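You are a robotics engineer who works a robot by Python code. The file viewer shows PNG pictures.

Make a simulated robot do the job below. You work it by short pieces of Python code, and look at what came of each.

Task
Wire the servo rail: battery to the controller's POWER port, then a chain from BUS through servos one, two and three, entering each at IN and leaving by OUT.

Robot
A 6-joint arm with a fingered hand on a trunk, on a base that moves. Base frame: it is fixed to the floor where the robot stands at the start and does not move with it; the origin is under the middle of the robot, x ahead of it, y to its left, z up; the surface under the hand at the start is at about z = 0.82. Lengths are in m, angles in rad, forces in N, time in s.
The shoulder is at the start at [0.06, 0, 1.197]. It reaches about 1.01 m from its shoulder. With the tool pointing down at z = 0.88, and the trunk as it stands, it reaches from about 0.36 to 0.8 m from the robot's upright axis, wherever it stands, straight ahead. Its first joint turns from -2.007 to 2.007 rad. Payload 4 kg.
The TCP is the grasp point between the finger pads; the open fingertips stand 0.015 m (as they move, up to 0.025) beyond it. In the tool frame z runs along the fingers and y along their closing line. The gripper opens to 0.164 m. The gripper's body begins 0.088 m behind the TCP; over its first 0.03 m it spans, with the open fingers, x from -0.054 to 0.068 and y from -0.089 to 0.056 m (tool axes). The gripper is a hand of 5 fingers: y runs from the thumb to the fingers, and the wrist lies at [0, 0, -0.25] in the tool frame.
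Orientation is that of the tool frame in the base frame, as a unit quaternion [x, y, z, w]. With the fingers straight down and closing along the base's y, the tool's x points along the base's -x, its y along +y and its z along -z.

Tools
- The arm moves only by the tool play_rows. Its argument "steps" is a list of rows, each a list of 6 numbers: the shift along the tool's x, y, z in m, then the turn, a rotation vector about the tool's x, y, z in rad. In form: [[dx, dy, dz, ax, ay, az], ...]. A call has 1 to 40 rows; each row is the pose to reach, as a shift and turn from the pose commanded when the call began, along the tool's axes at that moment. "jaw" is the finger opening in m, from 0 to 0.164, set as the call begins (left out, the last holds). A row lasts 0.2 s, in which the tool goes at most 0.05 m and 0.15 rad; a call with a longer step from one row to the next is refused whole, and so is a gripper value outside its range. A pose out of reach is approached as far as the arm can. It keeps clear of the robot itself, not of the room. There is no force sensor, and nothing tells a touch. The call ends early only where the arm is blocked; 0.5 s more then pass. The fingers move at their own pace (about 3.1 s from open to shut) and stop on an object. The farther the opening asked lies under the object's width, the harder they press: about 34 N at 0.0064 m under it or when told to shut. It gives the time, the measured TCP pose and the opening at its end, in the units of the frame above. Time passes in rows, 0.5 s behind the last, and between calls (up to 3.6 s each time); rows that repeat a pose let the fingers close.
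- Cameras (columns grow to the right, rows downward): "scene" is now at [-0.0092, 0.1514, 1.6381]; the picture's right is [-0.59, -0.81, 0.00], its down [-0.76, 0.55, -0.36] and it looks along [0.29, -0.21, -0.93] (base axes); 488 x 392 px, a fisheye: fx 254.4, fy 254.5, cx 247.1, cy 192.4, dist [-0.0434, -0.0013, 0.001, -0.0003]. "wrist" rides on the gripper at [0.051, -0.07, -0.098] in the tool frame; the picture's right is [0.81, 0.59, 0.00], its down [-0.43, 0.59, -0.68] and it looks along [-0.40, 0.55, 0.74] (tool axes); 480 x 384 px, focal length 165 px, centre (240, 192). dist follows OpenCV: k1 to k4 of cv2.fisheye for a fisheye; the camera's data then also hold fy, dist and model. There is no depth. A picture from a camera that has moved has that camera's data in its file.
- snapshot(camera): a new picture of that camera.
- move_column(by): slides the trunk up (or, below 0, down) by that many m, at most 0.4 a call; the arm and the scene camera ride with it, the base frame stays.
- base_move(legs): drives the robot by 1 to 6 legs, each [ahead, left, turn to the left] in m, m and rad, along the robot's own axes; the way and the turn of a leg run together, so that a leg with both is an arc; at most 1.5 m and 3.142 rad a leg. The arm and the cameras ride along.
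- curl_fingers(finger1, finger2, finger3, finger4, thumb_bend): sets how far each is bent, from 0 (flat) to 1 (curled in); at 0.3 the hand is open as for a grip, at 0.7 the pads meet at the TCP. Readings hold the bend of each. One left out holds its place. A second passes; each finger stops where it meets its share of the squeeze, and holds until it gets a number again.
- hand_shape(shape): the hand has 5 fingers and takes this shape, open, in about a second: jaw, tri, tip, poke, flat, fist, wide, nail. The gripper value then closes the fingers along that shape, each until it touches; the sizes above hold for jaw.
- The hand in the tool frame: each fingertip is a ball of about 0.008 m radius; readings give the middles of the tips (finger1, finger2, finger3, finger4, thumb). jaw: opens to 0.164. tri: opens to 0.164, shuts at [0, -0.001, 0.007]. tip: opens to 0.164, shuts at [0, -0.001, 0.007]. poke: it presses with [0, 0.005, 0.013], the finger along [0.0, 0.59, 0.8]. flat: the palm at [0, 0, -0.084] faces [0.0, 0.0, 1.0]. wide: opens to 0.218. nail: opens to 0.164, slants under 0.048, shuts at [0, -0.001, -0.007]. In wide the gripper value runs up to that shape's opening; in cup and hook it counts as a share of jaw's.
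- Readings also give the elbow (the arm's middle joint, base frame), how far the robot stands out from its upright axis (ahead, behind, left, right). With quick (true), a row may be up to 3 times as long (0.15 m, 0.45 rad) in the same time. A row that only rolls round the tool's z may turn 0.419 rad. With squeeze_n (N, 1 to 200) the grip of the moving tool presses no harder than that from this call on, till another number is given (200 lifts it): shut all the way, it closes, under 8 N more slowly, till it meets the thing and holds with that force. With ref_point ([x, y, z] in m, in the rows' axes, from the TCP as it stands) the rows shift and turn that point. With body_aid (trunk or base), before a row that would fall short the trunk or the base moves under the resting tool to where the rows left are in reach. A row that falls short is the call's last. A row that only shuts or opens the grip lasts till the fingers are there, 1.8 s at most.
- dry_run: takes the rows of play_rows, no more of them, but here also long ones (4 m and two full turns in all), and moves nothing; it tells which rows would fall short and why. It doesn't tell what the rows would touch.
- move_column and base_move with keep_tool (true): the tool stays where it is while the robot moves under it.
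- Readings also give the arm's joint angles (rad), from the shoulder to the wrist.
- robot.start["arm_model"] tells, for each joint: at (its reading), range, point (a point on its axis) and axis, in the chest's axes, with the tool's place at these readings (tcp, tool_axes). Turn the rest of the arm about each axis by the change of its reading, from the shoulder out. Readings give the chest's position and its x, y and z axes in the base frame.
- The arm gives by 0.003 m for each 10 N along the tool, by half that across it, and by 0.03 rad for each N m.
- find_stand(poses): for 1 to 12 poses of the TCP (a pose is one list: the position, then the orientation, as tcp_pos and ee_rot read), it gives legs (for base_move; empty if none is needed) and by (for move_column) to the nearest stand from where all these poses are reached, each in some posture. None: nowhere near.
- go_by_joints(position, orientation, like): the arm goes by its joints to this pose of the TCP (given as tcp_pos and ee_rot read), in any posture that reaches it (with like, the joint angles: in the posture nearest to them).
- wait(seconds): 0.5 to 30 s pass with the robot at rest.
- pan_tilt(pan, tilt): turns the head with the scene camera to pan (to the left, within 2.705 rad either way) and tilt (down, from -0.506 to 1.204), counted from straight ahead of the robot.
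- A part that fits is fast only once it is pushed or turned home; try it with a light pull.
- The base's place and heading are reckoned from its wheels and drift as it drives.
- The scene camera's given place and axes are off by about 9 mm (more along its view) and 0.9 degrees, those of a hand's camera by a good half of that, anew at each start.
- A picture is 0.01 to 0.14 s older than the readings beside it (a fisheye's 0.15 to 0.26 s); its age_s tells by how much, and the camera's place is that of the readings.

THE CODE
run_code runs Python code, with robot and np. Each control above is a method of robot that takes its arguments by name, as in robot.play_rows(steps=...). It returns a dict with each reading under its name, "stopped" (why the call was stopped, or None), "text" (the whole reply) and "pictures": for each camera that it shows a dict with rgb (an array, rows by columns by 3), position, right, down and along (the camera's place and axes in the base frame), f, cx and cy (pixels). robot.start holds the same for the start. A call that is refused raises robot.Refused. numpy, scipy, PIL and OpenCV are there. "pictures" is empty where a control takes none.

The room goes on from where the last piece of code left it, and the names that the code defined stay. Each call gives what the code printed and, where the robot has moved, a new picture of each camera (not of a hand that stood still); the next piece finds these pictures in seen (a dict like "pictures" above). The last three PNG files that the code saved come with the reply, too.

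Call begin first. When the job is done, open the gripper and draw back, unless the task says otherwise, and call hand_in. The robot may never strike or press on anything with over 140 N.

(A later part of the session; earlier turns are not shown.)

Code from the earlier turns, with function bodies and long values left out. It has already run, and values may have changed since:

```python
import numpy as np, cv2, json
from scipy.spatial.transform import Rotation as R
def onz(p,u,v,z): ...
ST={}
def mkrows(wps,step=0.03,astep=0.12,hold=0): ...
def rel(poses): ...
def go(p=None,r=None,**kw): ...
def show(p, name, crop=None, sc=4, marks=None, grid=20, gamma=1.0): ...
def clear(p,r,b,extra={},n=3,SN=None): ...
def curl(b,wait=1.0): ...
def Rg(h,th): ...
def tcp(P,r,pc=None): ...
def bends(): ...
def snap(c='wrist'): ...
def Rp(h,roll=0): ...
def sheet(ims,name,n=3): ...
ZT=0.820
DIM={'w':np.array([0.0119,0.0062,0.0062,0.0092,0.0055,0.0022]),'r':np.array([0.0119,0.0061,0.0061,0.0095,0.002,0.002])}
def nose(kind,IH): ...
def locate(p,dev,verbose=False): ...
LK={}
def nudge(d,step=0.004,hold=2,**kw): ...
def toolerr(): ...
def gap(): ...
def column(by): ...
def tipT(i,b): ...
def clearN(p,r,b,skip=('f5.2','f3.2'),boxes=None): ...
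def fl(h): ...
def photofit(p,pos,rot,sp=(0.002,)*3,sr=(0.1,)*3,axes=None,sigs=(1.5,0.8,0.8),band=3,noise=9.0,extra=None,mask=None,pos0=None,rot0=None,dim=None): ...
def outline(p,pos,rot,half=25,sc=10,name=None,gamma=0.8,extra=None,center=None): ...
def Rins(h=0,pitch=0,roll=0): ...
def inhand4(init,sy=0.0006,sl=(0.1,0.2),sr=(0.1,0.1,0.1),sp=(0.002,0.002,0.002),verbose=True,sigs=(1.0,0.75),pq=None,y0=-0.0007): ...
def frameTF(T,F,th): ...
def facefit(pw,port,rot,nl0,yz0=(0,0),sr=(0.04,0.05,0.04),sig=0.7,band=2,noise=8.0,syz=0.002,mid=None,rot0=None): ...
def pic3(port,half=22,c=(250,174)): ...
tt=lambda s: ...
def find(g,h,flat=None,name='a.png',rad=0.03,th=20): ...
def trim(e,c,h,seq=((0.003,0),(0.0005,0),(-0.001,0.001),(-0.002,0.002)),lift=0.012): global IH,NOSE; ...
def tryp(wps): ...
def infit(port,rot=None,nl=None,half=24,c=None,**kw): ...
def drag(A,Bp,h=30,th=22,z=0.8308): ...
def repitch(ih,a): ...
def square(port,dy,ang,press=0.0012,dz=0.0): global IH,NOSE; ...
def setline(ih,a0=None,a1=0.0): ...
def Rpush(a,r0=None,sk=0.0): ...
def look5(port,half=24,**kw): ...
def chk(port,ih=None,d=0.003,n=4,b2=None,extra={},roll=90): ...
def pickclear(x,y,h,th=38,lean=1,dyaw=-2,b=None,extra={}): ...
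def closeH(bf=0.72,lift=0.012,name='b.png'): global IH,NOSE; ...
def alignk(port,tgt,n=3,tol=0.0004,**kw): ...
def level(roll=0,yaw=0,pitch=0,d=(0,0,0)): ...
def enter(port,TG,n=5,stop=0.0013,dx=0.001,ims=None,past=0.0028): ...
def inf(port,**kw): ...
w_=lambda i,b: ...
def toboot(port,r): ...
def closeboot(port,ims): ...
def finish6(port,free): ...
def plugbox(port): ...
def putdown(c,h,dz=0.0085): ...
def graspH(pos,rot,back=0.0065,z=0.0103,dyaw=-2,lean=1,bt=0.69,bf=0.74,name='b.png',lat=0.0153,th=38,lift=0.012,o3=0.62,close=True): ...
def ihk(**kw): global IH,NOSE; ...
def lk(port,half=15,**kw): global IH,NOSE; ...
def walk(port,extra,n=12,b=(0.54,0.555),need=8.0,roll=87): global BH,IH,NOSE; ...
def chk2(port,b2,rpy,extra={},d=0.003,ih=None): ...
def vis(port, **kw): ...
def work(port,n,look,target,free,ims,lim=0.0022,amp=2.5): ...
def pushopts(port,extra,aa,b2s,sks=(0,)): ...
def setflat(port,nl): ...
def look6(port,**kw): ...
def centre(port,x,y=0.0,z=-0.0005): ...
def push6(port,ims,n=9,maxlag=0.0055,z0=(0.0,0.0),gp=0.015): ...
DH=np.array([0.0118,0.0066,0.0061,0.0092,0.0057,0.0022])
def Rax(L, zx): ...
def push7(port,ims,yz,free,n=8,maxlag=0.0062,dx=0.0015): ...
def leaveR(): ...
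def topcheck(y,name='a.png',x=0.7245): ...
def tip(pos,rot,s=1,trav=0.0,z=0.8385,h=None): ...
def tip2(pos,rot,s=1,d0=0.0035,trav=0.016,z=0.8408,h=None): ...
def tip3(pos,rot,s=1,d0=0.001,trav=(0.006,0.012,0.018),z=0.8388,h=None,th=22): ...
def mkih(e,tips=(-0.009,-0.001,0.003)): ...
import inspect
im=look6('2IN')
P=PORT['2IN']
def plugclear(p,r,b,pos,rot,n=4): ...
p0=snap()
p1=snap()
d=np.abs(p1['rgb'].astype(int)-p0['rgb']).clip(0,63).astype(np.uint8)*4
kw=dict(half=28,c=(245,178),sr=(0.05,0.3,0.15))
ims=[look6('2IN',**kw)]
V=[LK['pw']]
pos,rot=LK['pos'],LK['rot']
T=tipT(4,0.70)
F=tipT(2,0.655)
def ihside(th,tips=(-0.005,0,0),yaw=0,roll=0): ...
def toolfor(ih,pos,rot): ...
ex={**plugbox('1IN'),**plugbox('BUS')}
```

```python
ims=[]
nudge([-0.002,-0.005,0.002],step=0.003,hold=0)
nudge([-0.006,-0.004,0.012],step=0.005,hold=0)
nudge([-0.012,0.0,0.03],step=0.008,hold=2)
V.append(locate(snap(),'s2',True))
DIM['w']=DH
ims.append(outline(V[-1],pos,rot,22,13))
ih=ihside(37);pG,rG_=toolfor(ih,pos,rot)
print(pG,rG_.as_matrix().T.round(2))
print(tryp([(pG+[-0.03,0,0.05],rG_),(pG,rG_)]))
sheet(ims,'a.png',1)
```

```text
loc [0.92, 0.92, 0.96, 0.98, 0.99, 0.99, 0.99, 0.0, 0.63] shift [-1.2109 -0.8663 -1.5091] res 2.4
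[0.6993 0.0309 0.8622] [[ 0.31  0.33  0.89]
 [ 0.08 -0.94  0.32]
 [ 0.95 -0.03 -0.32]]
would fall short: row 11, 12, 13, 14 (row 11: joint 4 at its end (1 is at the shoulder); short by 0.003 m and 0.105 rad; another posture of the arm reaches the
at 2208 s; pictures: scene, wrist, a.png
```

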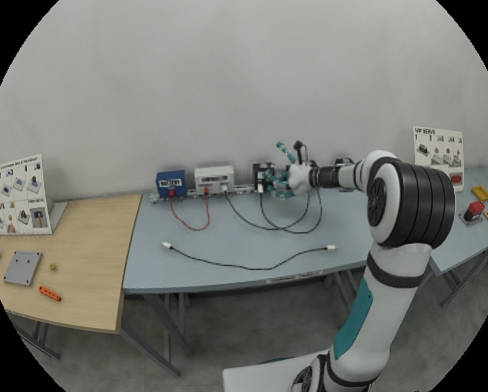

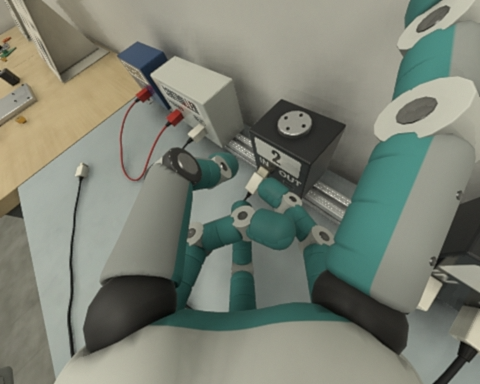

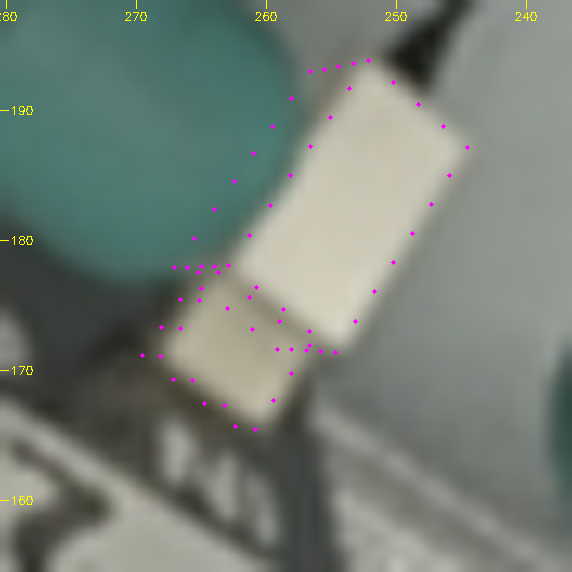

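```python
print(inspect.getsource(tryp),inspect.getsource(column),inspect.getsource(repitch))
print(ST['r']['joints'] if 'joints' in ST['r'] else ST['r'].keys())
print(robot.start['arm_model'])
ps=mkrows([(pG+[-0.03,0,0.05],rG_),(pG,rG_)],0.04,0.14);print(robot.dry_run(steps=rel(ps))['text'])
for th in (10,20,28,32):
    ih=ihside(th);a,b=toolfor(ih,pos,rot);print(th,tryp([(a+[-0.03,0,0.05],b),(a,b)]))
print({k:v for k,v in ST['r'].items() if k not in('pictures','text')})
```

```text
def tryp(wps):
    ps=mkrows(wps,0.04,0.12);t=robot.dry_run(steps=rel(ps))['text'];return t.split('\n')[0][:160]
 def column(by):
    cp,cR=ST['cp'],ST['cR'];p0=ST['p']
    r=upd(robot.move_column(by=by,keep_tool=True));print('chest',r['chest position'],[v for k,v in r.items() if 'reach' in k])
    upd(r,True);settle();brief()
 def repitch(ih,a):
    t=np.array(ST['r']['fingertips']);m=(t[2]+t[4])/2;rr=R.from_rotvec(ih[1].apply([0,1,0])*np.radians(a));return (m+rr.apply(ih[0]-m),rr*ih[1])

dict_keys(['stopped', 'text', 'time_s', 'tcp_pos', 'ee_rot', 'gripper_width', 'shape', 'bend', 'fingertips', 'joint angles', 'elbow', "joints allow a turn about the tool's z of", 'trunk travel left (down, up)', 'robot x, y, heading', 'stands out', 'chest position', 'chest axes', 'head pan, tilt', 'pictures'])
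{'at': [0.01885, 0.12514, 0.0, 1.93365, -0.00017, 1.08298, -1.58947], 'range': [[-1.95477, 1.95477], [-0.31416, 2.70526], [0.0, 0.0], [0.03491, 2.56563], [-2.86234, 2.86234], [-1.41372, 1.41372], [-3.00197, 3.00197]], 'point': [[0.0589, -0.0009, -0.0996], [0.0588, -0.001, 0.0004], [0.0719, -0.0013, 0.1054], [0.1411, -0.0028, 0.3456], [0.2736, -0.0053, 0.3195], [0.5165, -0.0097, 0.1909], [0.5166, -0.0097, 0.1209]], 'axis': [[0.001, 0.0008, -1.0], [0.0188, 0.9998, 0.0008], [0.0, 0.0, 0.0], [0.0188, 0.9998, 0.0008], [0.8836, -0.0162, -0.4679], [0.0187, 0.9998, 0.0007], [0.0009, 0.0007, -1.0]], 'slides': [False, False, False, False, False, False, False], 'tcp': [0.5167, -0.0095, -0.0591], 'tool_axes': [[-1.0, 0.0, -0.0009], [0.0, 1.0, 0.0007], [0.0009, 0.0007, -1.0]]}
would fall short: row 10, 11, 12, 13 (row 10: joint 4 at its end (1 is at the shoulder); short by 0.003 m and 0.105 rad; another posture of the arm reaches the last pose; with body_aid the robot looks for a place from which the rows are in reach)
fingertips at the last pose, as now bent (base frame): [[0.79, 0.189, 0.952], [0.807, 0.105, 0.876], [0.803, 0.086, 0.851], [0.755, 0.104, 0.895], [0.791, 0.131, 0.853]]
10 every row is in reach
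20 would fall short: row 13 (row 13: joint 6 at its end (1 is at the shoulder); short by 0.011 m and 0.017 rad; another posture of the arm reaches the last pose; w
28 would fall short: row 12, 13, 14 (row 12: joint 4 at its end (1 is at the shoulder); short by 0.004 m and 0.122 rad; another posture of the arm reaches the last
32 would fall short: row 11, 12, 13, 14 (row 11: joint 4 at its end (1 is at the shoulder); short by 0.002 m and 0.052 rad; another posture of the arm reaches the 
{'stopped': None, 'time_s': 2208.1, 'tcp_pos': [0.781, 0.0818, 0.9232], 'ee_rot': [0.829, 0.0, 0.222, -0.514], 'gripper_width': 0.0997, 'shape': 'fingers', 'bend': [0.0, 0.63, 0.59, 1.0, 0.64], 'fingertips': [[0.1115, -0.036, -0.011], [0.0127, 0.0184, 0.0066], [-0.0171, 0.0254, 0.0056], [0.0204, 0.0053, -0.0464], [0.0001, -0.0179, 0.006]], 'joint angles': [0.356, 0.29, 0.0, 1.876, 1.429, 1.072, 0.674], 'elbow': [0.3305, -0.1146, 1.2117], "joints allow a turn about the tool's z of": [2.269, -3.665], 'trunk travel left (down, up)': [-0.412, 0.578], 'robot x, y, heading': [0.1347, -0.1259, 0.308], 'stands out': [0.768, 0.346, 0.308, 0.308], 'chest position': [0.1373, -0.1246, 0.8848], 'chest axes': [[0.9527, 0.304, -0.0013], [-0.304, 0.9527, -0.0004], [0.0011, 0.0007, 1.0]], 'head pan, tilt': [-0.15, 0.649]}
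at 2208 s; pictures: scene, wrist
```

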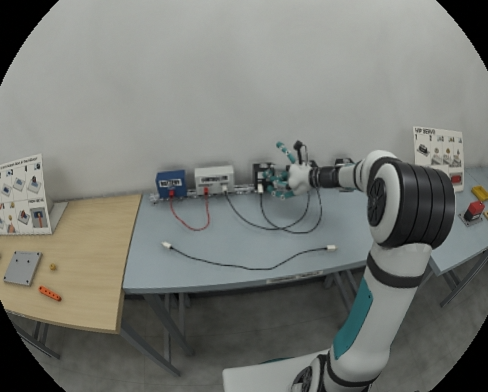

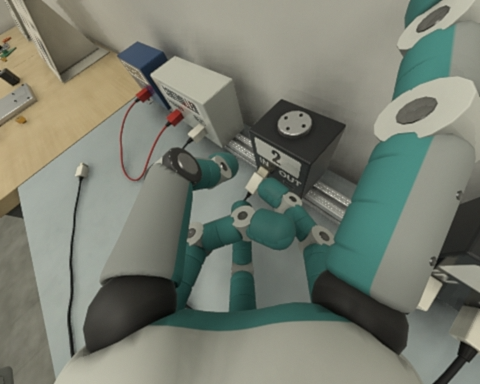

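```python
ih=ihside(11,tips=(-0.003,0,0.0005));pG,rG_=toolfor(ih,pos,rot)
b=[0,0.1,0.6,1,0.655]
print(clear(pG,rG_,b,extra=ex,n=3),plugclear(pG,rG_,b,pos,rot))
go(pG+[-0.045,0,0.06],rG_,quiet=True)
curl([None,0.1,0.6,None,0.655],0.3);curl([None,0.1,None,None,None],0.3);print(ST['r']['bend'])
go(pG+[-0.018,0,0.022],rG_,quiet=True,step=0.012,hold=2)
im=look6('2IN',half=28,c=(250,165),sr=(0.08,0.3,0.15));sheet([im],'a.png',1)
```

```text
[(np.float64(-1.1), 's2', 'f2.2'), (np.float64(11.8), 'ctl', 'f1.2'), (np.float64(24.1), 'rail', 'f5.2')] [(6.4, 'body', 'f5.2'), (8.1, 'body', 'f3.2'), (11.2, 'boot', 'f5.2'), (13.3, 'boot', 'f3.2')]
Traceback (most recent call last):
  File "code388", line 5, in <module>
    curl([None,0.1,0.6,None,0.655],0.3);curl([None,0.1,None,None,None],0.3);print(ST['r']['bend'])
    ~~~~^^^^^^^^^^^^^^^^^^^^^^^^^^^^^^^
  File "code18", line 8, in curl
    if wait: r=upd(robot.wait(seconds=wait))
                   ~~~~~~~~~~^^^^^^^^^^^^^^
Refused: 0.3 is not a number from 0.5 to 30
at 2212 s; pictures: scene, wrist
```

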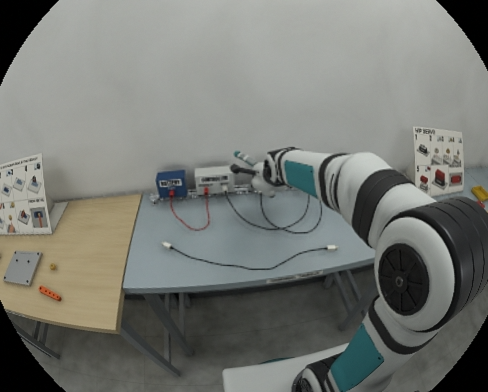

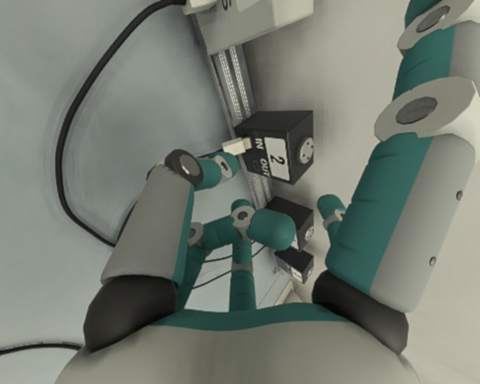

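```python
for th in (11,14,16):
  for b2 in (0,0.05):
    ih=ihside(th,tips=(-0.003,0,0.0005));a,r=toolfor(ih,pos,rot);print(th,b2,[(float(c[0]),)+c[1:] for c in clear(a,r,[0,b2,0.6,1,0.655],extra=ex,n=3)],tryp([(a,r)])[:60])
curl([None,0.0,None,None,None],0.5);print(ST['r']['bend'],ST['r']['fingertips'])
go(pG+[-0.018,0,0.022],rG_,quiet=True,step=0.012,hold=2)
im=look6('2IN',half=28,c=(245,160),sr=(0.08,0.3,0.15));sheet([im],'a.png',1)
```

```text
11 0 [(9.3, 's2', 'f2.2'), (11.8, 'ctl', 'f1.2'), (24.1, 'rail', 'f5.2')] every row is in reach
11 0.05 [(4.0, 's2', 'f2.2'), (11.8, 'ctl', 'f1.2'), (24.1, 'rail', 'f5.2')] every row is in reach
14 0 [(11.8, 's2', 'f2.2'), (14.1, 'ctl', 'f1.2'), (23.9, 'rail', 'f5.2')] every row is in reach
14 0.05 [(6.4, 's2', 'f2.2'), (14.1, 'ctl', 'f1.2'), (23.9, 'rail', 'f5.2')] every row is in reach
16 0 [(12.3, 's2', 'f5.2'), (15.5, 'ctl', 'f1.2'), (23.7, 'rail', 'f5.2')] every row is in reach
16 0.05 [(8.0, 's2', 'f2.2'), (15.5, 'ctl', 'f1.2'), (23.7, 'rail', 'f5.2')] every row is in reach
[0.0, 0.02, 0.6, 1.0, 0.65] [[0.1115, -0.036, -0.011], [0.0687, 0.0947, -0.0104], [-0.0177, 0.0232, 0.0061], [0.0204, 0.0053, -0.0464], [0.0007, -0.0182, 0.0059]]
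visible 9.17 yz [0.14 0.22] rpy [  0.3 -28.8  -7.4] rms 8.7 | tool vs cmd [-0.8 -3.4 -1.5] tips [-42.  -24.8   4.7] [-40.   20.3   7.6]
    PC in plug [-9.4 -2.1 24.9] 45.3
at 2215 s; pictures: scene, wrist, a.png
```

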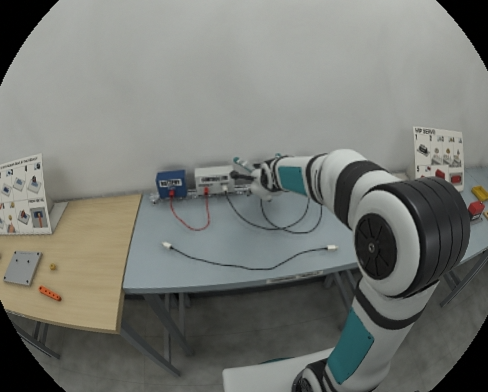

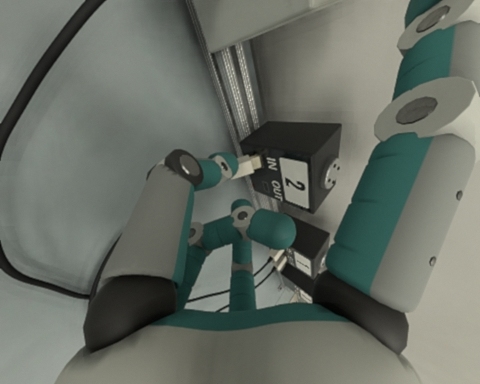

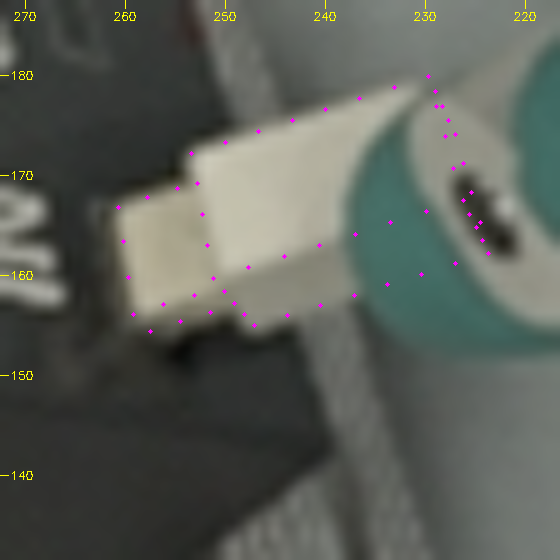

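```python
pos,rot=LK['pos'],LK['rot']
nudge([-0.015,0,0.02],step=0.012,hold=0)
column(-0.1)
for th in (28,32,35,38):
    ih=ihside(th,tips=(-0.004,0,0.0005));a,r=toolfor(ih,pos,rot);p2,r2=toolfor(ih,P-[0.0118+0.005,0,0],Rp(0,0))
    print(th,[(float(c[0]),)+c[1:] for c in clear(a,r,[0,0.02,0.6,1,0.655],extra=ex,n=2)],tryp([(a,r),(p2,r2)])[:90])
    for b1 in (0,0.15): print('    ',b1,[(float(c[0]),)+c[1:] for c in clear(p2,r2,[b1,0.02,0.655,1,0.7],extra=ex,n=3)])
print(ST['r']['joint angles'],ST['r']['elbow'])
```

```text
chest [0.1371, -0.1246, 0.7826] []
t 2219.4 p [0.6687 0.0281 0.9059] err [ 0.0001 -0.     -0.0005] rerr [0. 0. 0.] w 0.0998 stop None J [-0.059, -0.035, 0.0, 1.843, -0.066, 0.532, 1.328]
28 [(12.9, 's2', 'f5.2'), (13.7, 'ctl', 'f1.2')] every row is in reach
     0 [(-2.0, 'ctl', 'f1.2'), (4.0, 's2', 'f2.2'), (4.9, 'wall', 'f2.2')]
     0.15 [(4.0, 's2', 'f2.2'), (4.9, 'wall', 'f2.2'), (5.1, 'ctl', 'f1.2')]
32 [(12.7, 's2', 'f5.2'), (15.7, 'ctl', 'f1.2')] every row is in reach
     0 [(2.2, 'ctl', 'f1.2'), (6.3, 's2', 'f2.2'), (9.6, 'wall', 'f2.2')]
     0.15 [(5.1, 'ctl', 'f1.2'), (6.3, 's2', 'f2.2'), (9.6, 'wall', 'f2.2')]
35 [(12.5, 's2', 'f5.2'), (17.0, 'ctl', 'f1.2')] every row is in reach
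     0 [(5.5, 'ctl', 'f1.2'), (9.0, 's2', 'f2.2'), (13.3, 'wall', 'f2.2')]
     0.15 [(5.1, 'ctl', 'f1.2'), (9.0, 's2', 'f2.2'), (13.3, 'wall', 'f2.2')]
38 [(12.3, 's2', 'f5.2'), (18.0, 'ctl', 'f1.2')] would fall short: row 4 (row 4: joint 6 at its end (1 is at the shoulder); short by 0.005 
     0 [(8.7, 'ctl', 'f1.2'), (12.1, 's2', 'f3.2'), (17.3, 'wall', 'f2.2')]
     0.15 [(5.5, 'ctl', 'f1.2'), (12.1, 's2', 'f3.2'), (17.3, 'wall', 'f2.2')]
[-0.059, -0.035, 0.0, 1.843, -0.066, 0.532, 1.328] [0.2197, -0.0985, 1.1398]
at 2219 s; pictures: scene, wrist
```

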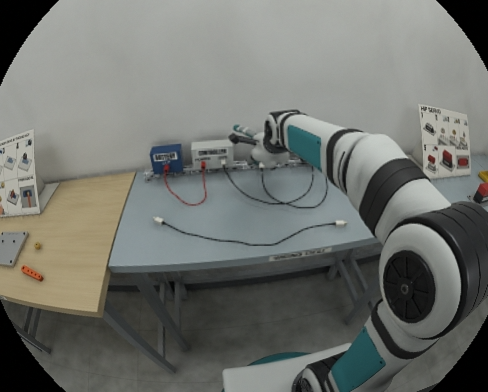

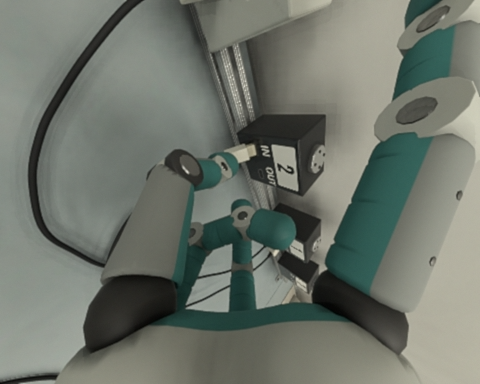

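```python
ihS=ihside(34,tips=(-0.004,0,0.0005));pG,rG_=toolfor(ihS,pos,rot)
print(plugclear(pG,rG_,bends(),pos,rot),clear(pG,rG_,bends(),extra=ex,n=4))
go(pG+[-0.014,0.002,0.02],rG_,quiet=True,step=0.012,astep=0.08,hold=2)
kw=dict(half=28,c=(245,170),sr=(0.05,0.15,0.1))
ims=[look6('2IN',**kw)]
te=toolerr();print(te)
go(pG-te+[-0.003,0,0.006],rG_,quiet=True,step=0.005,hold=2)
ims.append(look6('2IN',**kw))
def tipsin(b3=0.655,bt=0.70):
    f=lambda t:(LK['rot'].inv().apply(LK['tp']+LK['tr'].apply(t)-LK['pos'])*1000).round(1)
    print('now',f(LK['tips'][2]),f(LK['tips'][4]),'closed',f(tipT(2,b3)),f(tipT(4,bt)))
tipsin();sheet(ims,'a.png',2)
```

```text
[(6.4, 'body', 'f5.2'), (9.2, 'body', 'f3.2'), (11.1, 'boot', 'f5.2'), (14.0, 'boot', 'f3.2')] [(np.float64(12.5), 's2', 'f5.2'), (np.float64(16.6), 'ctl', 'f1.2'), (np.float64(22.9), 'table', 'f4.0'), (np.float64(23.5), 'rail', 'f5.2')]
visible 9.24 yz [0.14 0.13] rpy [ -1.6 -29.1  -8.1] rms 7.8 | tool vs cmd [-0.1 -1.5 -0.2] tips [-41.4 -19.6   6.1] [-35.4  25.3   6. ]
    PC in plug [-7.3  1.8 24.3] 45.3
[ 0.0008  0.0009 -0.0017]
visible 8.66 yz [0.25 0.12] rpy [ -0.9 -33.3  -4.3] rms 5.2 | tool vs cmd [ 0.1 -1.3  0.1] tips [-31.  -22.4  -6. ] [-25.   22.5  -6.1]
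    PC in plug [-3.6  2.7 10.2] 45.3
now [ -7.3 -25.1  10.5] [-5.2 20.2  9.7] closed [ -3.6 -14.2  10.9] [-2.4 11.  10.8]
at 2223 s; pictures: scene, wrist, a.png
```

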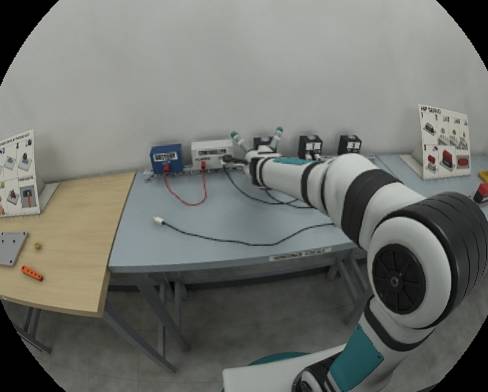

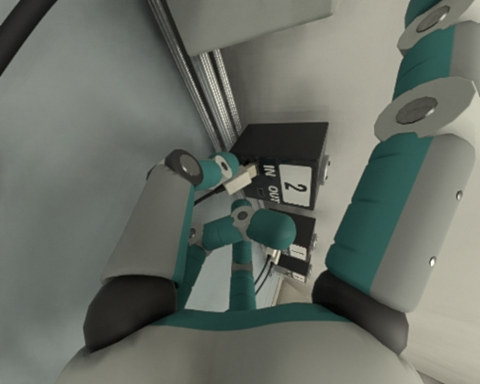

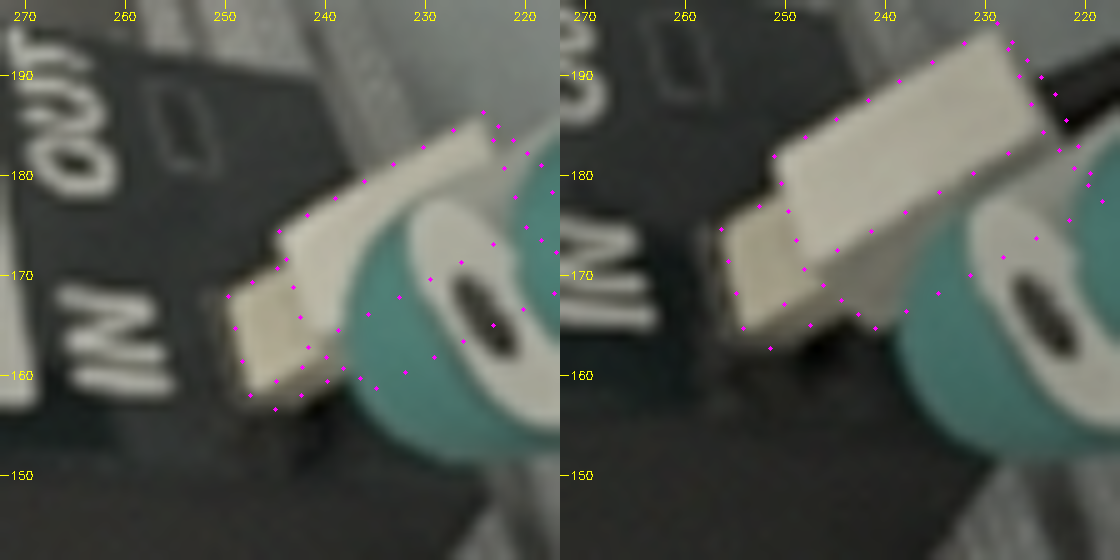

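```python
def tipgo(target=(-0.0045,0,0.0003),r=None,k=1.0):
    m=LK['tp']+LK['tr'].apply((T+F)/2+np.array([0.0006,-0.0004,-0.0002]));d=LK['pos']+LK['rot'].apply(target)-m;print('move',(d*1000).round(1))
    M=(T+F)/2;c=ST['cp']+ST['cR'].apply(M)+k*d;r=ST['cR'] if r is None else r
    go(c-r.apply(M),r,step=0.004,astep=0.04,hold=2,quiet=True,margin=0)
r=R.from_rotvec(LK['rot'].apply([0,0,1])*np.radians(2))*ST['cR']
tipgo(r=r)
ims=[look6('2IN',**{**kw,'c':(247,175)})];tipsin()
curl([None,None,0.625,None,0.675],0.5)
ims.append(look6('2IN',**{**kw,'c':(247,175)}));tipsin()
sheet(ims,'a.png',2)
```

```text
move [  4.6   0.5 -10.1]
visible 9.06 yz [0.33 0.16] rpy [ -0.2 -31.8  -6. ] rms 5.9 | tool vs cmd [-0.3 -1.7  0.1] tips [-26.1 -22.4 -15.6] [-21.4  22.6 -16.6]
    PC in plug [-5.4  2.6 -1.2] 45.3
now [ -7.4 -25.4  -1. ] [-8.1 19.9 -1.8] closed [ -4.5 -14.3  -0.5] [-4.8 10.9 -0.6]
visible 8.96 yz [0.29 0.11] rpy [ -0.9 -32.3  -5.2] rms 6.1 | tool vs cmd [-0.3 -1.7  0.3] tips [-24.1 -18.7 -15.1] [-20.3  18.5 -17.2]
    PC in plug [-5.4  2.9 -0.8] 37.5
now [ -6.2 -21.1  -1.3] [-7.  16.4 -2.7] closed [ -4.7 -14.   -0.2] [-4.7 11.3 -0.1]
at 2225 s; pictures: scene, wrist, a.png
```

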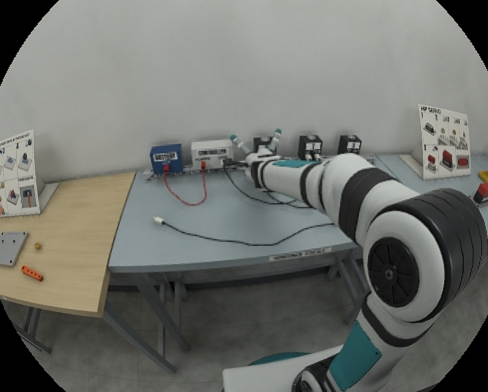

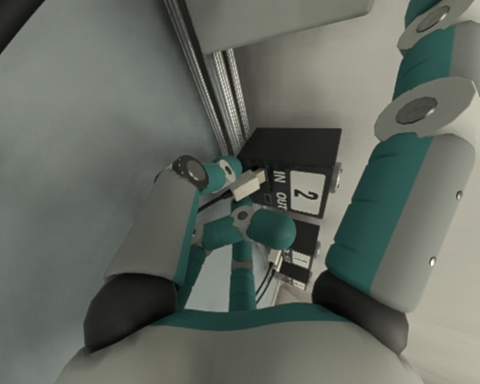

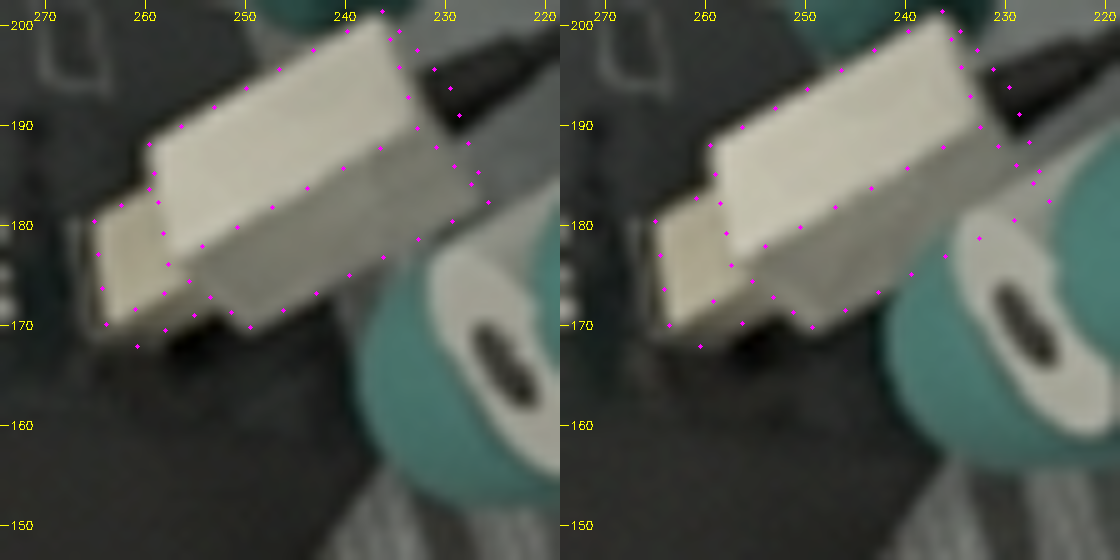

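```python
nudge(LK['rot'].apply([0.0003,0.0036,0.0007]))
curl([None,None,0.628,None,0.695],0.5)
ims=[look6('2IN',**{**kw,'c':(247,178)})];tipsin();print(ST['r']['bend'],LK['tips'][[2,4]]*1000)
sheet(ims,'a.png',1)
```

```text
visible 8.84 yz [0.23 0.08] rpy [ -1.1 -32.2  -5. ] rms 6.8 | tool vs cmd [ 0.4 -2.   0.4] tips [-23.2 -15.5 -14.2] [-18.7  17.8 -13.5]
    PC in plug [-4.5  6.4 -0.4] 33.5
now [ -5.4 -17.7  -0.9] [-3.7 15.8 -0.5] closed [ -3.8 -10.5   0.2] [-3.7 14.7  0.3]
[0.0, 0.02, 0.62, 1.0, 0.69] [[-15.1  20.1   7.3]
 [  0.1  -9.8   7.4]]
at 2227 s; pictures: scene, wrist, a.png
```

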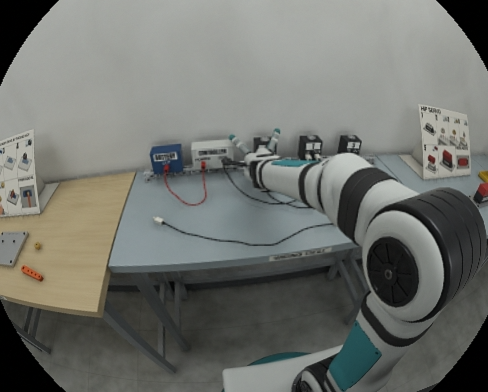

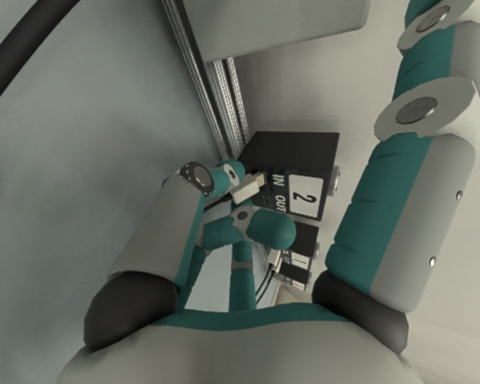

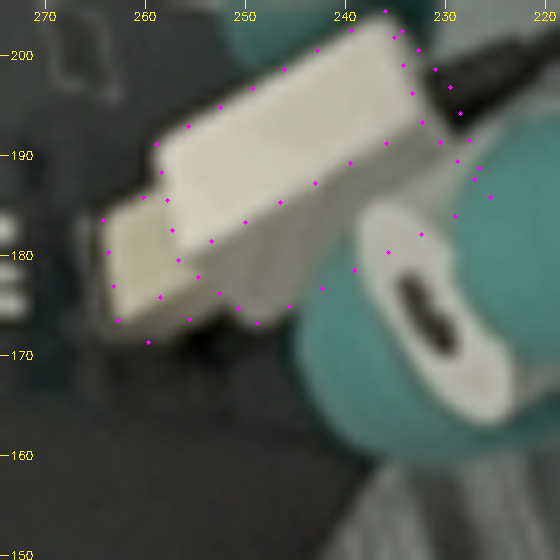

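```python
curl([None,None,0.72,None,0.712],0.5)
ims=[look6('2IN',**{**kw,'c':(247,178)})];tipsin();print(ST['r']['bend'],LK['tips'][[2,4]]*1000)
DIM['w']=DH
IH=(LK['tr'].inv().apply(LK['pos']-LK['tp']),LK['tr'].inv()*LK['rot']);NOSE=nose('w',IH);print(IH[0],NOSE)
sheet(ims,'a.png',1)
```

```text
visible 6.36 yz [-0.18  0.26] rpy [ 18.7 -37.7  -0.1] rms 13.7 | tool vs cmd [ 0.3 -2.   0.3] tips [-16.6 -10.8 -13.2] [-21.9  11.9  -8.4]
    PC in plug [-6.7  8.6 -1.4] 23.8
now [ -3.2 -10.3   2.9] [-4.4 13.5  2.4] closed [-7.1 -6.8  5.6] [-5.3 16.4 -4.1]
[0.0, 0.02, 0.61, 1.0, 0.68] [[-9.3 16.9 12.2]
 [ 0.7 -2.6  2.9]]
[-0.0023  0.0082  0.0119] [0.0156 0.0146 0.0206]
at 2229 s; pictures: scene, wrist, a.png
```

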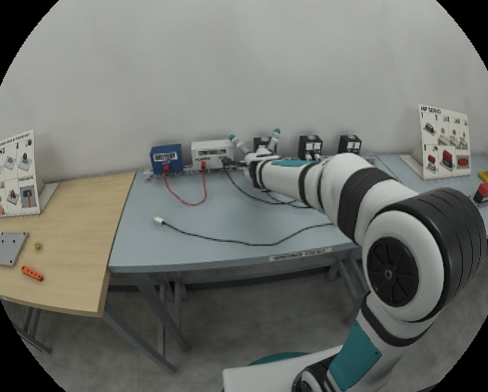

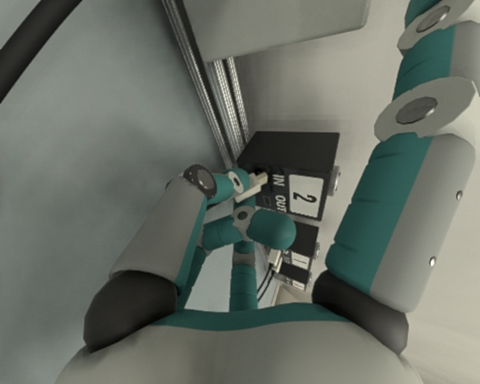

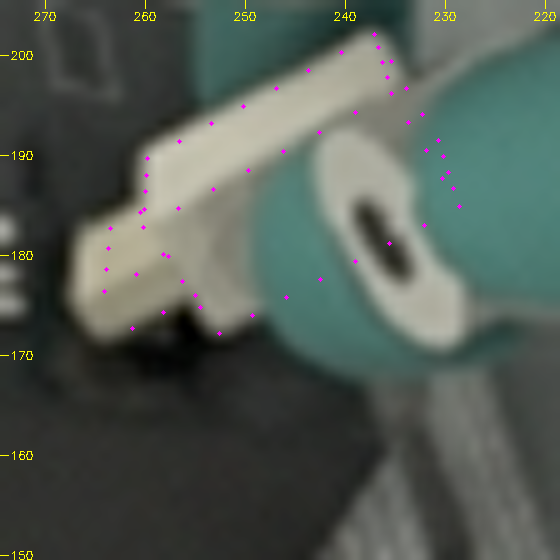

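```python
nudge([-0.006,0,0.0],step=0.004,hold=1)
ims=[ihk(sp=(0.002,)*3)]
ims.append(ihk(sp=(0.002,)*3))
print((ST['cR']*IH[1]).as_euler('xyz',degrees=True),gap())
sheet(ims,'a.png',2);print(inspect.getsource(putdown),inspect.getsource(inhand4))
```

```text
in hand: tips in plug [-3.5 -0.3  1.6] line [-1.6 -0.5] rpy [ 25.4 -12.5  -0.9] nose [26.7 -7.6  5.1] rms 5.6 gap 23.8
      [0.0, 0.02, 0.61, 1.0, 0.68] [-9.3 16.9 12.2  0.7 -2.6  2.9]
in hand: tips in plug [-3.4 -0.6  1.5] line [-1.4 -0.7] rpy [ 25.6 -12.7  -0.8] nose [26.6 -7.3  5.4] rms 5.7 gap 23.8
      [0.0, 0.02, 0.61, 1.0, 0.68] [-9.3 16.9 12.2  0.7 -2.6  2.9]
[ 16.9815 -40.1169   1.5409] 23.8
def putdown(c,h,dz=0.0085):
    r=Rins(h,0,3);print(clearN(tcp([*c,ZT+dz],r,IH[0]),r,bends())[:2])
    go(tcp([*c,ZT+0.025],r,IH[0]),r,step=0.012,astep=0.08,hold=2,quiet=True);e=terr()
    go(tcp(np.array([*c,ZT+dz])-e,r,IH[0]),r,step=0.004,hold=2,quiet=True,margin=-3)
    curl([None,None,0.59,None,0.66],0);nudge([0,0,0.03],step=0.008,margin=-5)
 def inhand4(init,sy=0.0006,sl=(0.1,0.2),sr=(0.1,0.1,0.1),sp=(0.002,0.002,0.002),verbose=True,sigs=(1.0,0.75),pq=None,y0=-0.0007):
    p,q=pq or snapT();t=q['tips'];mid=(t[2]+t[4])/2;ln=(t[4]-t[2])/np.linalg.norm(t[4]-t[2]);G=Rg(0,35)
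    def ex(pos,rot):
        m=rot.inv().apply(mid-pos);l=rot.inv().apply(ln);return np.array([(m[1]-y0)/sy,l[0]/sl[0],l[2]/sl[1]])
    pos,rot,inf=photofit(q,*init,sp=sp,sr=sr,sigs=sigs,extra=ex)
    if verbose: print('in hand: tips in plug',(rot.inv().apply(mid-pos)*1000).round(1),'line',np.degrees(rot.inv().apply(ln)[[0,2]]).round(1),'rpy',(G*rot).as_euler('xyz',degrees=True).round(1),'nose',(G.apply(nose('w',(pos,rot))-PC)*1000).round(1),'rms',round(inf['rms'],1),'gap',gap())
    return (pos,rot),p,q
at 2230 s; pictures: scene, wrist, a.png
```

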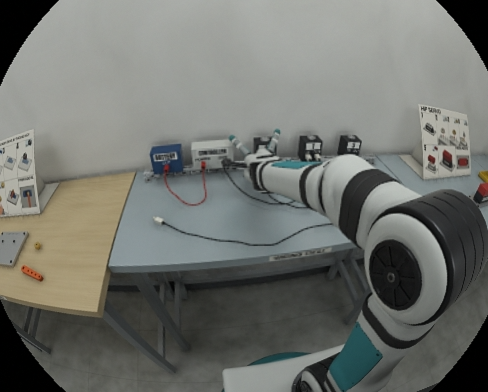

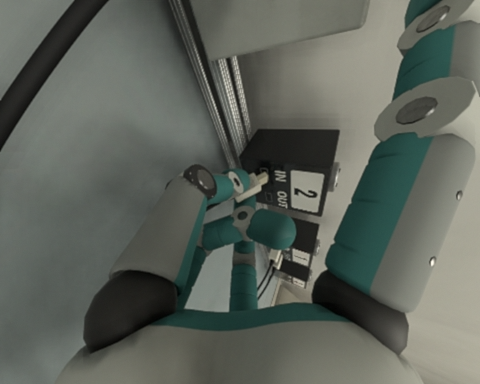

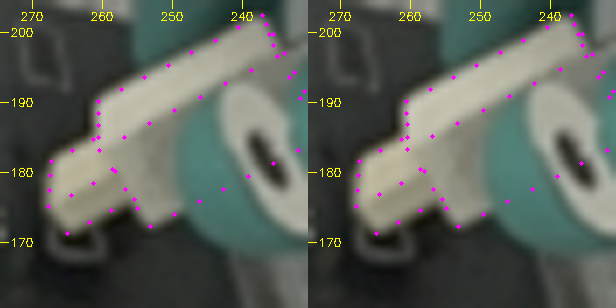

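```python
BH=bends();print(BH,Rins(0,0,0).as_matrix().T.round(2))
for rpy in [(0,0,0),(4,0,0),(-4,0,0),(0,-5,0),(0,-10,0),(0,-5,5),(0,-5,-5)]:
    print(rpy,chk2('2IN',0.02,rpy,ex,d=0.004))
print(tryp([(tcp(P+[-0.01,0,0],Rins(0,0,0),NOSE),Rins(0,0,0))]))
```

```text
[np.float64(0.0), np.float64(0.0), np.float64(0.65), np.float64(1.0), np.float64(0.73)] [[ 0.88  0.44  0.19]
 [ 0.3  -0.81  0.51]
 [ 0.38 -0.39 -0.84]]
(0, 0, 0) [(-15.3, 'ctl', 'f1.1'), (5.8, 'wall', 'f2.2'), (9.7, 's2', 'f2.2')]
(4, 0, 0) [(-12.6, 'ctl', 'f1.1'), (5.8, 'wall', 'f2.2'), (7.8, 's2', 'f2.2')]
(-4, 0, 0) [(-17.6, 'ctl', 'f1.1'), (5.8, 'wall', 'f2.2'), (11.3, 's2', 'f2.2')]
(0, -5, 0) [(-15.3, 'ctl', 'f1.1'), (8.4, 'wall', 'f1.2'), (11.5, 's2', 'f2.2')]
(0, -10, 0) [(-15.3, 'ctl', 'f1.1'), (10.4, 'wall', 'f1.2'), (15.4, 's2', 'f2.2')]
(0, -5, 5) [(-18.1, 'ctl', 'f1.1'), (9.9, 'wall', 'f2.2'), (12.2, 's2', 'f2.2')]
(0, -5, -5) [(-12.3, 'ctl', 'f1.1'), (0.5, 'wall', 'f1.2'), (11.2, 's2', 'f2.2')]
every row is in reach
at 2230 s; pictures: scene, wrist
```

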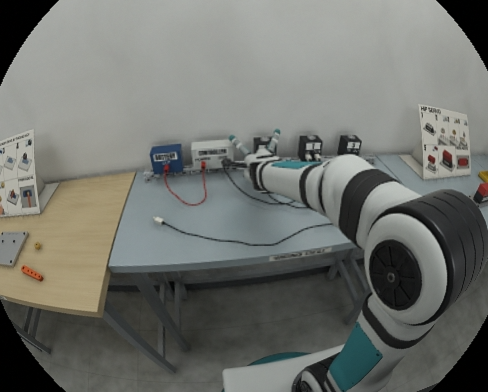

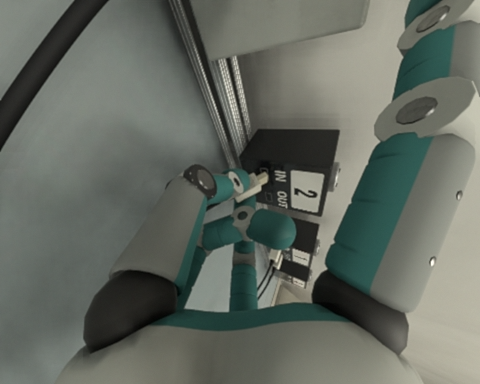

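```python
for b1 in (0.1,0.2,0.3,0.35,0.4,0.45,0.5,0.6,0.8,1.0):
    BH=bends();BH[0]=b1
    print(b1,chk2('2IN',0.02,(0,-2,0),ex,d=0.004),chk2('2IN',0.02,(0,-2,0),ex,d=-0.01)[0])
BH=bends()
```

```text
0.1 [(-10.8, 'ctl', 'f1.0'), (8.4, 'wall', 'f2.2'), (10.1, 's2', 'f2.2')] (-10.8, 'ctl', 'f1.0')
0.2 [(-7.6, 'ctl', 'f1.0'), (8.4, 'wall', 'f2.2'), (10.1, 's2', 'f2.2')] (-7.5, 'ctl', 'f1.0')
0.3 [(-4.5, 'ctl', 'f1.0'), (8.4, 'wall', 'f2.2'), (10.1, 's2', 'f2.2')] (-4.2, 'ctl', 'f1.0')
0.35 [(-3.4, 'ctl', 'f1.0'), (8.4, 'wall', 'f2.2'), (10.1, 's2', 'f2.2')] (-2.9, 'ctl', 'f1.0')
0.4 [(-2.3, 'ctl', 'f1.0'), (8.4, 'wall', 'f2.2'), (10.1, 's2', 'f2.2')] (-1.7, 'ctl', 'f1.0')
0.45 [(-1.2, 'ctl', 'f1.0'), (8.4, 'wall', 'f2.2'), (10.1, 's2', 'f2.2')] (-0.5, 'ctl', 'f1.0')
0.5 [(-0.3, 'ctl', 'f1.0'), (8.4, 'wall', 'f2.2'), (10.1, 's2', 'f2.2')] (0.8, 'ctl', 'f1.0')
0.6 [(-0.5, 's2', 'f1.2'), (6.7, 'ctl', 'f1.0'), (8.4, 'wall', 'f2.2')] (5.8, 's2', 'f1.2')
0.8 [(8.4, 'wall', 'f2.2'), (10.1, 's2', 'f2.2'), (18.4, 'ctl', 'f1.0')] (8.4, 's2', 'f2.2')
1.0 [(8.4, 'wall', 'f2.2'), (10.1, 's2', 'f2.2'), (21.8, 'ctl', 'f1.0')] (8.4, 's2', 'f2.2')
at 2230 s; pictures: none, as the robot has not moved
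```

```python
nudge([-0.03,0,0.005],step=0.01,hold=0)
r=Rins(0,-10,8)
go(tcp([0.63,0.035,0.862],r,IH[0]),r,step=0.012,astep=0.08,quiet=True)
r=Rins(0,0,3)
go(tcp([0.595,0.04,0.848],r,IH[0]),r,step=0.012,astep=0.08,quiet=True,hold=2)
im=ihk();sheet([im],'a.png',1)
r=Rins(0,0,3);print(clear(tcp([0.595,0.04,ZT+0.0085],r,IH[0]),r,bends(),n=3),clearN(tcp([0.595,0.04,ZT+0.0085],r,IH[0]),r,bends()))
```

```text
in hand: tips in plug [-4.  -0.1  2.8] line [-2.3 -3.6] rpy [ 27.5 -15.    0.1] nose [26.7 -7.7  5.5] rms 7.7 gap 25.5
      [0.0, 0.02, 0.62, 1.0, 0.68] [-9.8 18.7 12.  -0.2 -2.7  1.9]
[(np.float64(3.0), 'table', 'f5.2'), (np.float64(40.6), 's2', 'f2.2'), (np.float64(42.7), 'ctl', 'f1.2')] [(np.float64(7.0), 'table', 'f5.1'), (np.float64(40.6), 's2', 'f2.2'), (np.float64(42.7), 'ctl', 'f1.2'), (np.float64(48.8), 'rail', 'f1.2')]
at 2234 s; pictures: scene, wrist, a.png
```

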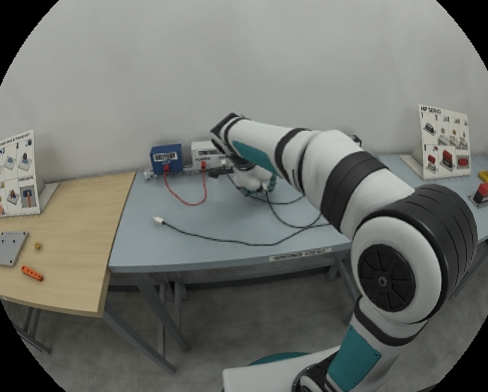

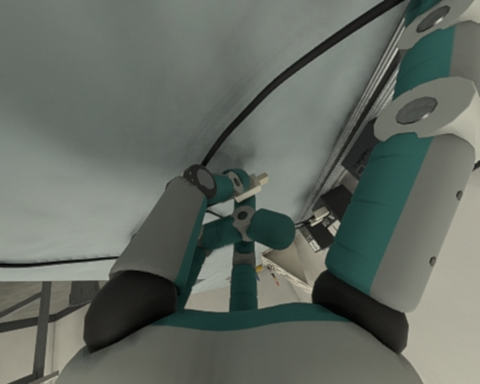

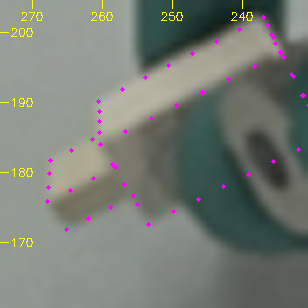

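```python
w=snap();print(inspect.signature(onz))
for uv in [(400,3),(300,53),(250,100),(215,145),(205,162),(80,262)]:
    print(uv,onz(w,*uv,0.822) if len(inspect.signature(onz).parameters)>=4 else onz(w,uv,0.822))
```

```text
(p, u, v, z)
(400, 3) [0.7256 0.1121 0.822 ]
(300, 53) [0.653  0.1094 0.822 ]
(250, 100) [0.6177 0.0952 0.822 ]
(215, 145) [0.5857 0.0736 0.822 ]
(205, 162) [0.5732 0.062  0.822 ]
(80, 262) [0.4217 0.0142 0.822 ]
at 2234 s; pictures: none, as the robot has not moved
```

```python
print(pickclear(0.605,0.015,0))
putdown([0.605,0.015],0,dz=0.0075)
curl([None,0.6,None,None,None],0.5)
pos,rot=find([0.605,0.015],0)
print(ST['r']['bend'])
```

```text
(62.2, 'ctl', 'f1.2')
[(np.float64(6.0), 'table', 'f5.1'), (np.float64(30.6), 's2', 'f2.2')]
[(0.169, True), (0.17, True), (0.17, True), (0.304, False), (0.304, False), (0.304, False)]
flat [0.603  0.0132 0.8272] -1.8
[0.0, 0.6, 0.6, 1.0, 0.61]
at 2243 s; pictures: scene, wrist, a.png
```

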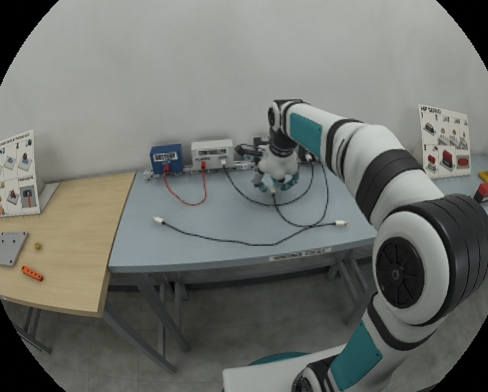

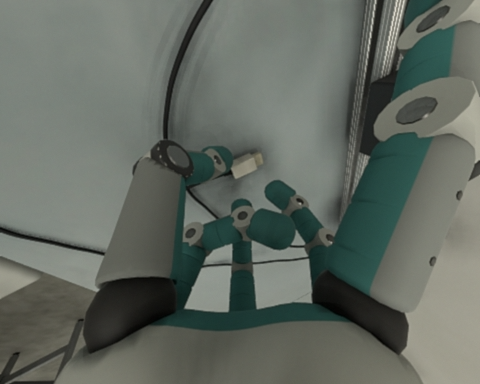

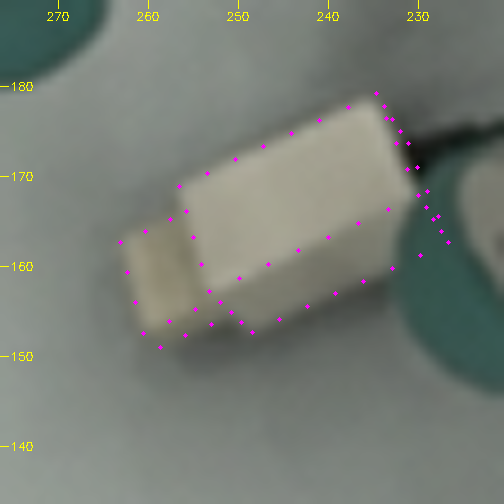

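```python
curl([None,0.08,None,None,None],0.5);curl([None,0.08,None,None,None],0.5)
graspH(pos,rot,back=0.0065,lean=1,bt=0.715,bf=0.72,o3=0.6,th=40,z=0.0102,lift=0,lat=0.0157)
print(ST['r']['bend'],ST['r']['fingertips'])
```

```text
clear [(np.float64(9.1), 'table', 'f5.1'), (np.float64(52.5), 's2', 'f2.2')]
track err [ 1.3306  1.2289 -1.1801] [ 0.1181  0.7941 -0.3724]
err [-0.0268  0.187   1.2705] tips [-6.  17.  10.5] [ -8.2 -16.6  11.7] [0.0, 0.08, 0.6, 1.0, 0.71] 33.6 [ 0.  -6.1  5.6]
lowered [-5.8 16.8 10.1] [ -7.9 -16.8  11.3] [0.0, 0.08, 0.6, 1.0, 0.7] 33.6 [ 0.  -6.1  5.6]
plug moved [ 2.2387 -1.2264  0.1609]
tips [-6.6 17.6 11. ] [-4.5 -6.1  9.9] [0.0, 0.08, 0.62, 1.0, 0.7] 23.8
closed [0.6086 0.0177 0.8266] [-5.1  1.7  7.6]
[0.0, 0.08, 0.62, 1.0, 0.7] [[0.1115, -0.036, -0.011], [0.0685, 0.0944, -0.0102], [-0.0094, 0.0157, 0.012], [0.0204, 0.0053, -0.0464], [0.0005, -0.0054, 0.0074]]
at 2255 s; pictures: scene, wrist, b.png
```

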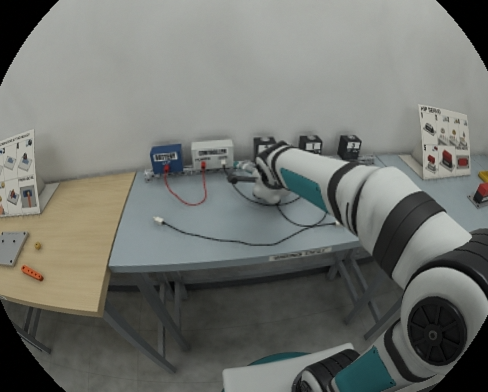

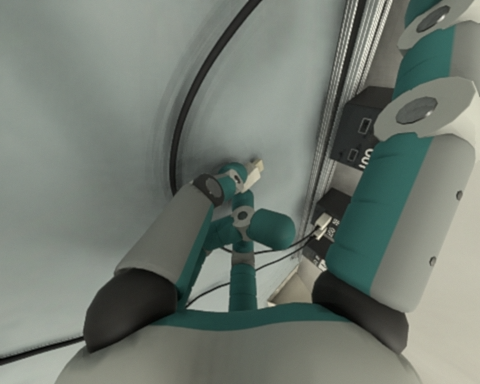

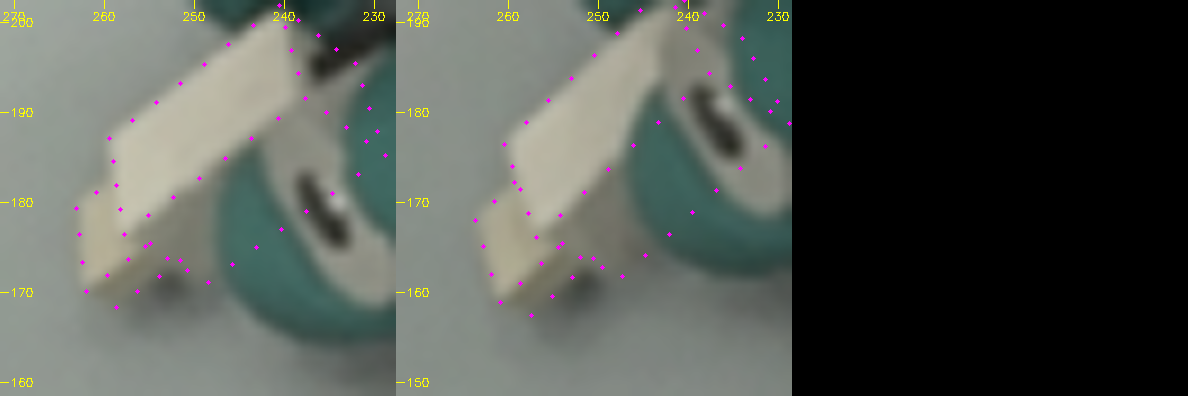

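```python
nudge([0,0,0.007],margin=-5)
ims=[ihk(),ihk()]
nudge([0,0,0.012],step=0.006,margin=-5);ims.append(ihk())
BH=bends()
for rpy in [(0,0,0),(0,-4,0)]: print(rpy,chk2('2IN',0.08,rpy,ex,d=0.005))
sheet(ims,'a.png',3)
```

```text
in hand: tips in plug [-10.5  -0.5   4. ] line [3.  0.9] rpy [10.1  8.3  0.7] nose [ 32.7  -4.2 -11.1] rms 7.3 gap 24.9
      [0.0, 0.08, 0.62, 1.0, 0.7] [-11.7  15.1  11.9  -0.4  -6.9   9.2]
in hand: tips in plug [-10.6  -0.5   4.1] line [2.9 0.9] rpy [10.   8.2  0.6] nose [ 32.8  -4.3 -11.3] rms 7.5 gap 24.9
      [0.0, 0.08, 0.62, 1.0, 0.7] [-11.7  15.1  11.9  -0.4  -6.9   9.2]
in hand: tips in plug [-10.4  -0.2   4.3] line [ 3.4 -0.8] rpy [11.7  7.4  0.9] nose [ 32.7  -4.2 -11. ] rms 6.1 gap 24.9
      [0.0, 0.08, 0.62, 1.0, 0.7] [-11.7  15.1  11.9  -0.4  -6.9   9.2]
(0, 0, 0) [(8.4, 'ctl', 'f1.2'), (22.8, 's2', 'f2.2'), (34.2, 'wall', 'f1.2')]
(0, -4, 0) [(10.2, 'ctl', 'f1.2'), (24.3, 's2', 'f2.2'), (39.1, 'wall', 'f1.2')]
at 2257 s; pictures: scene, wrist, a.png
```

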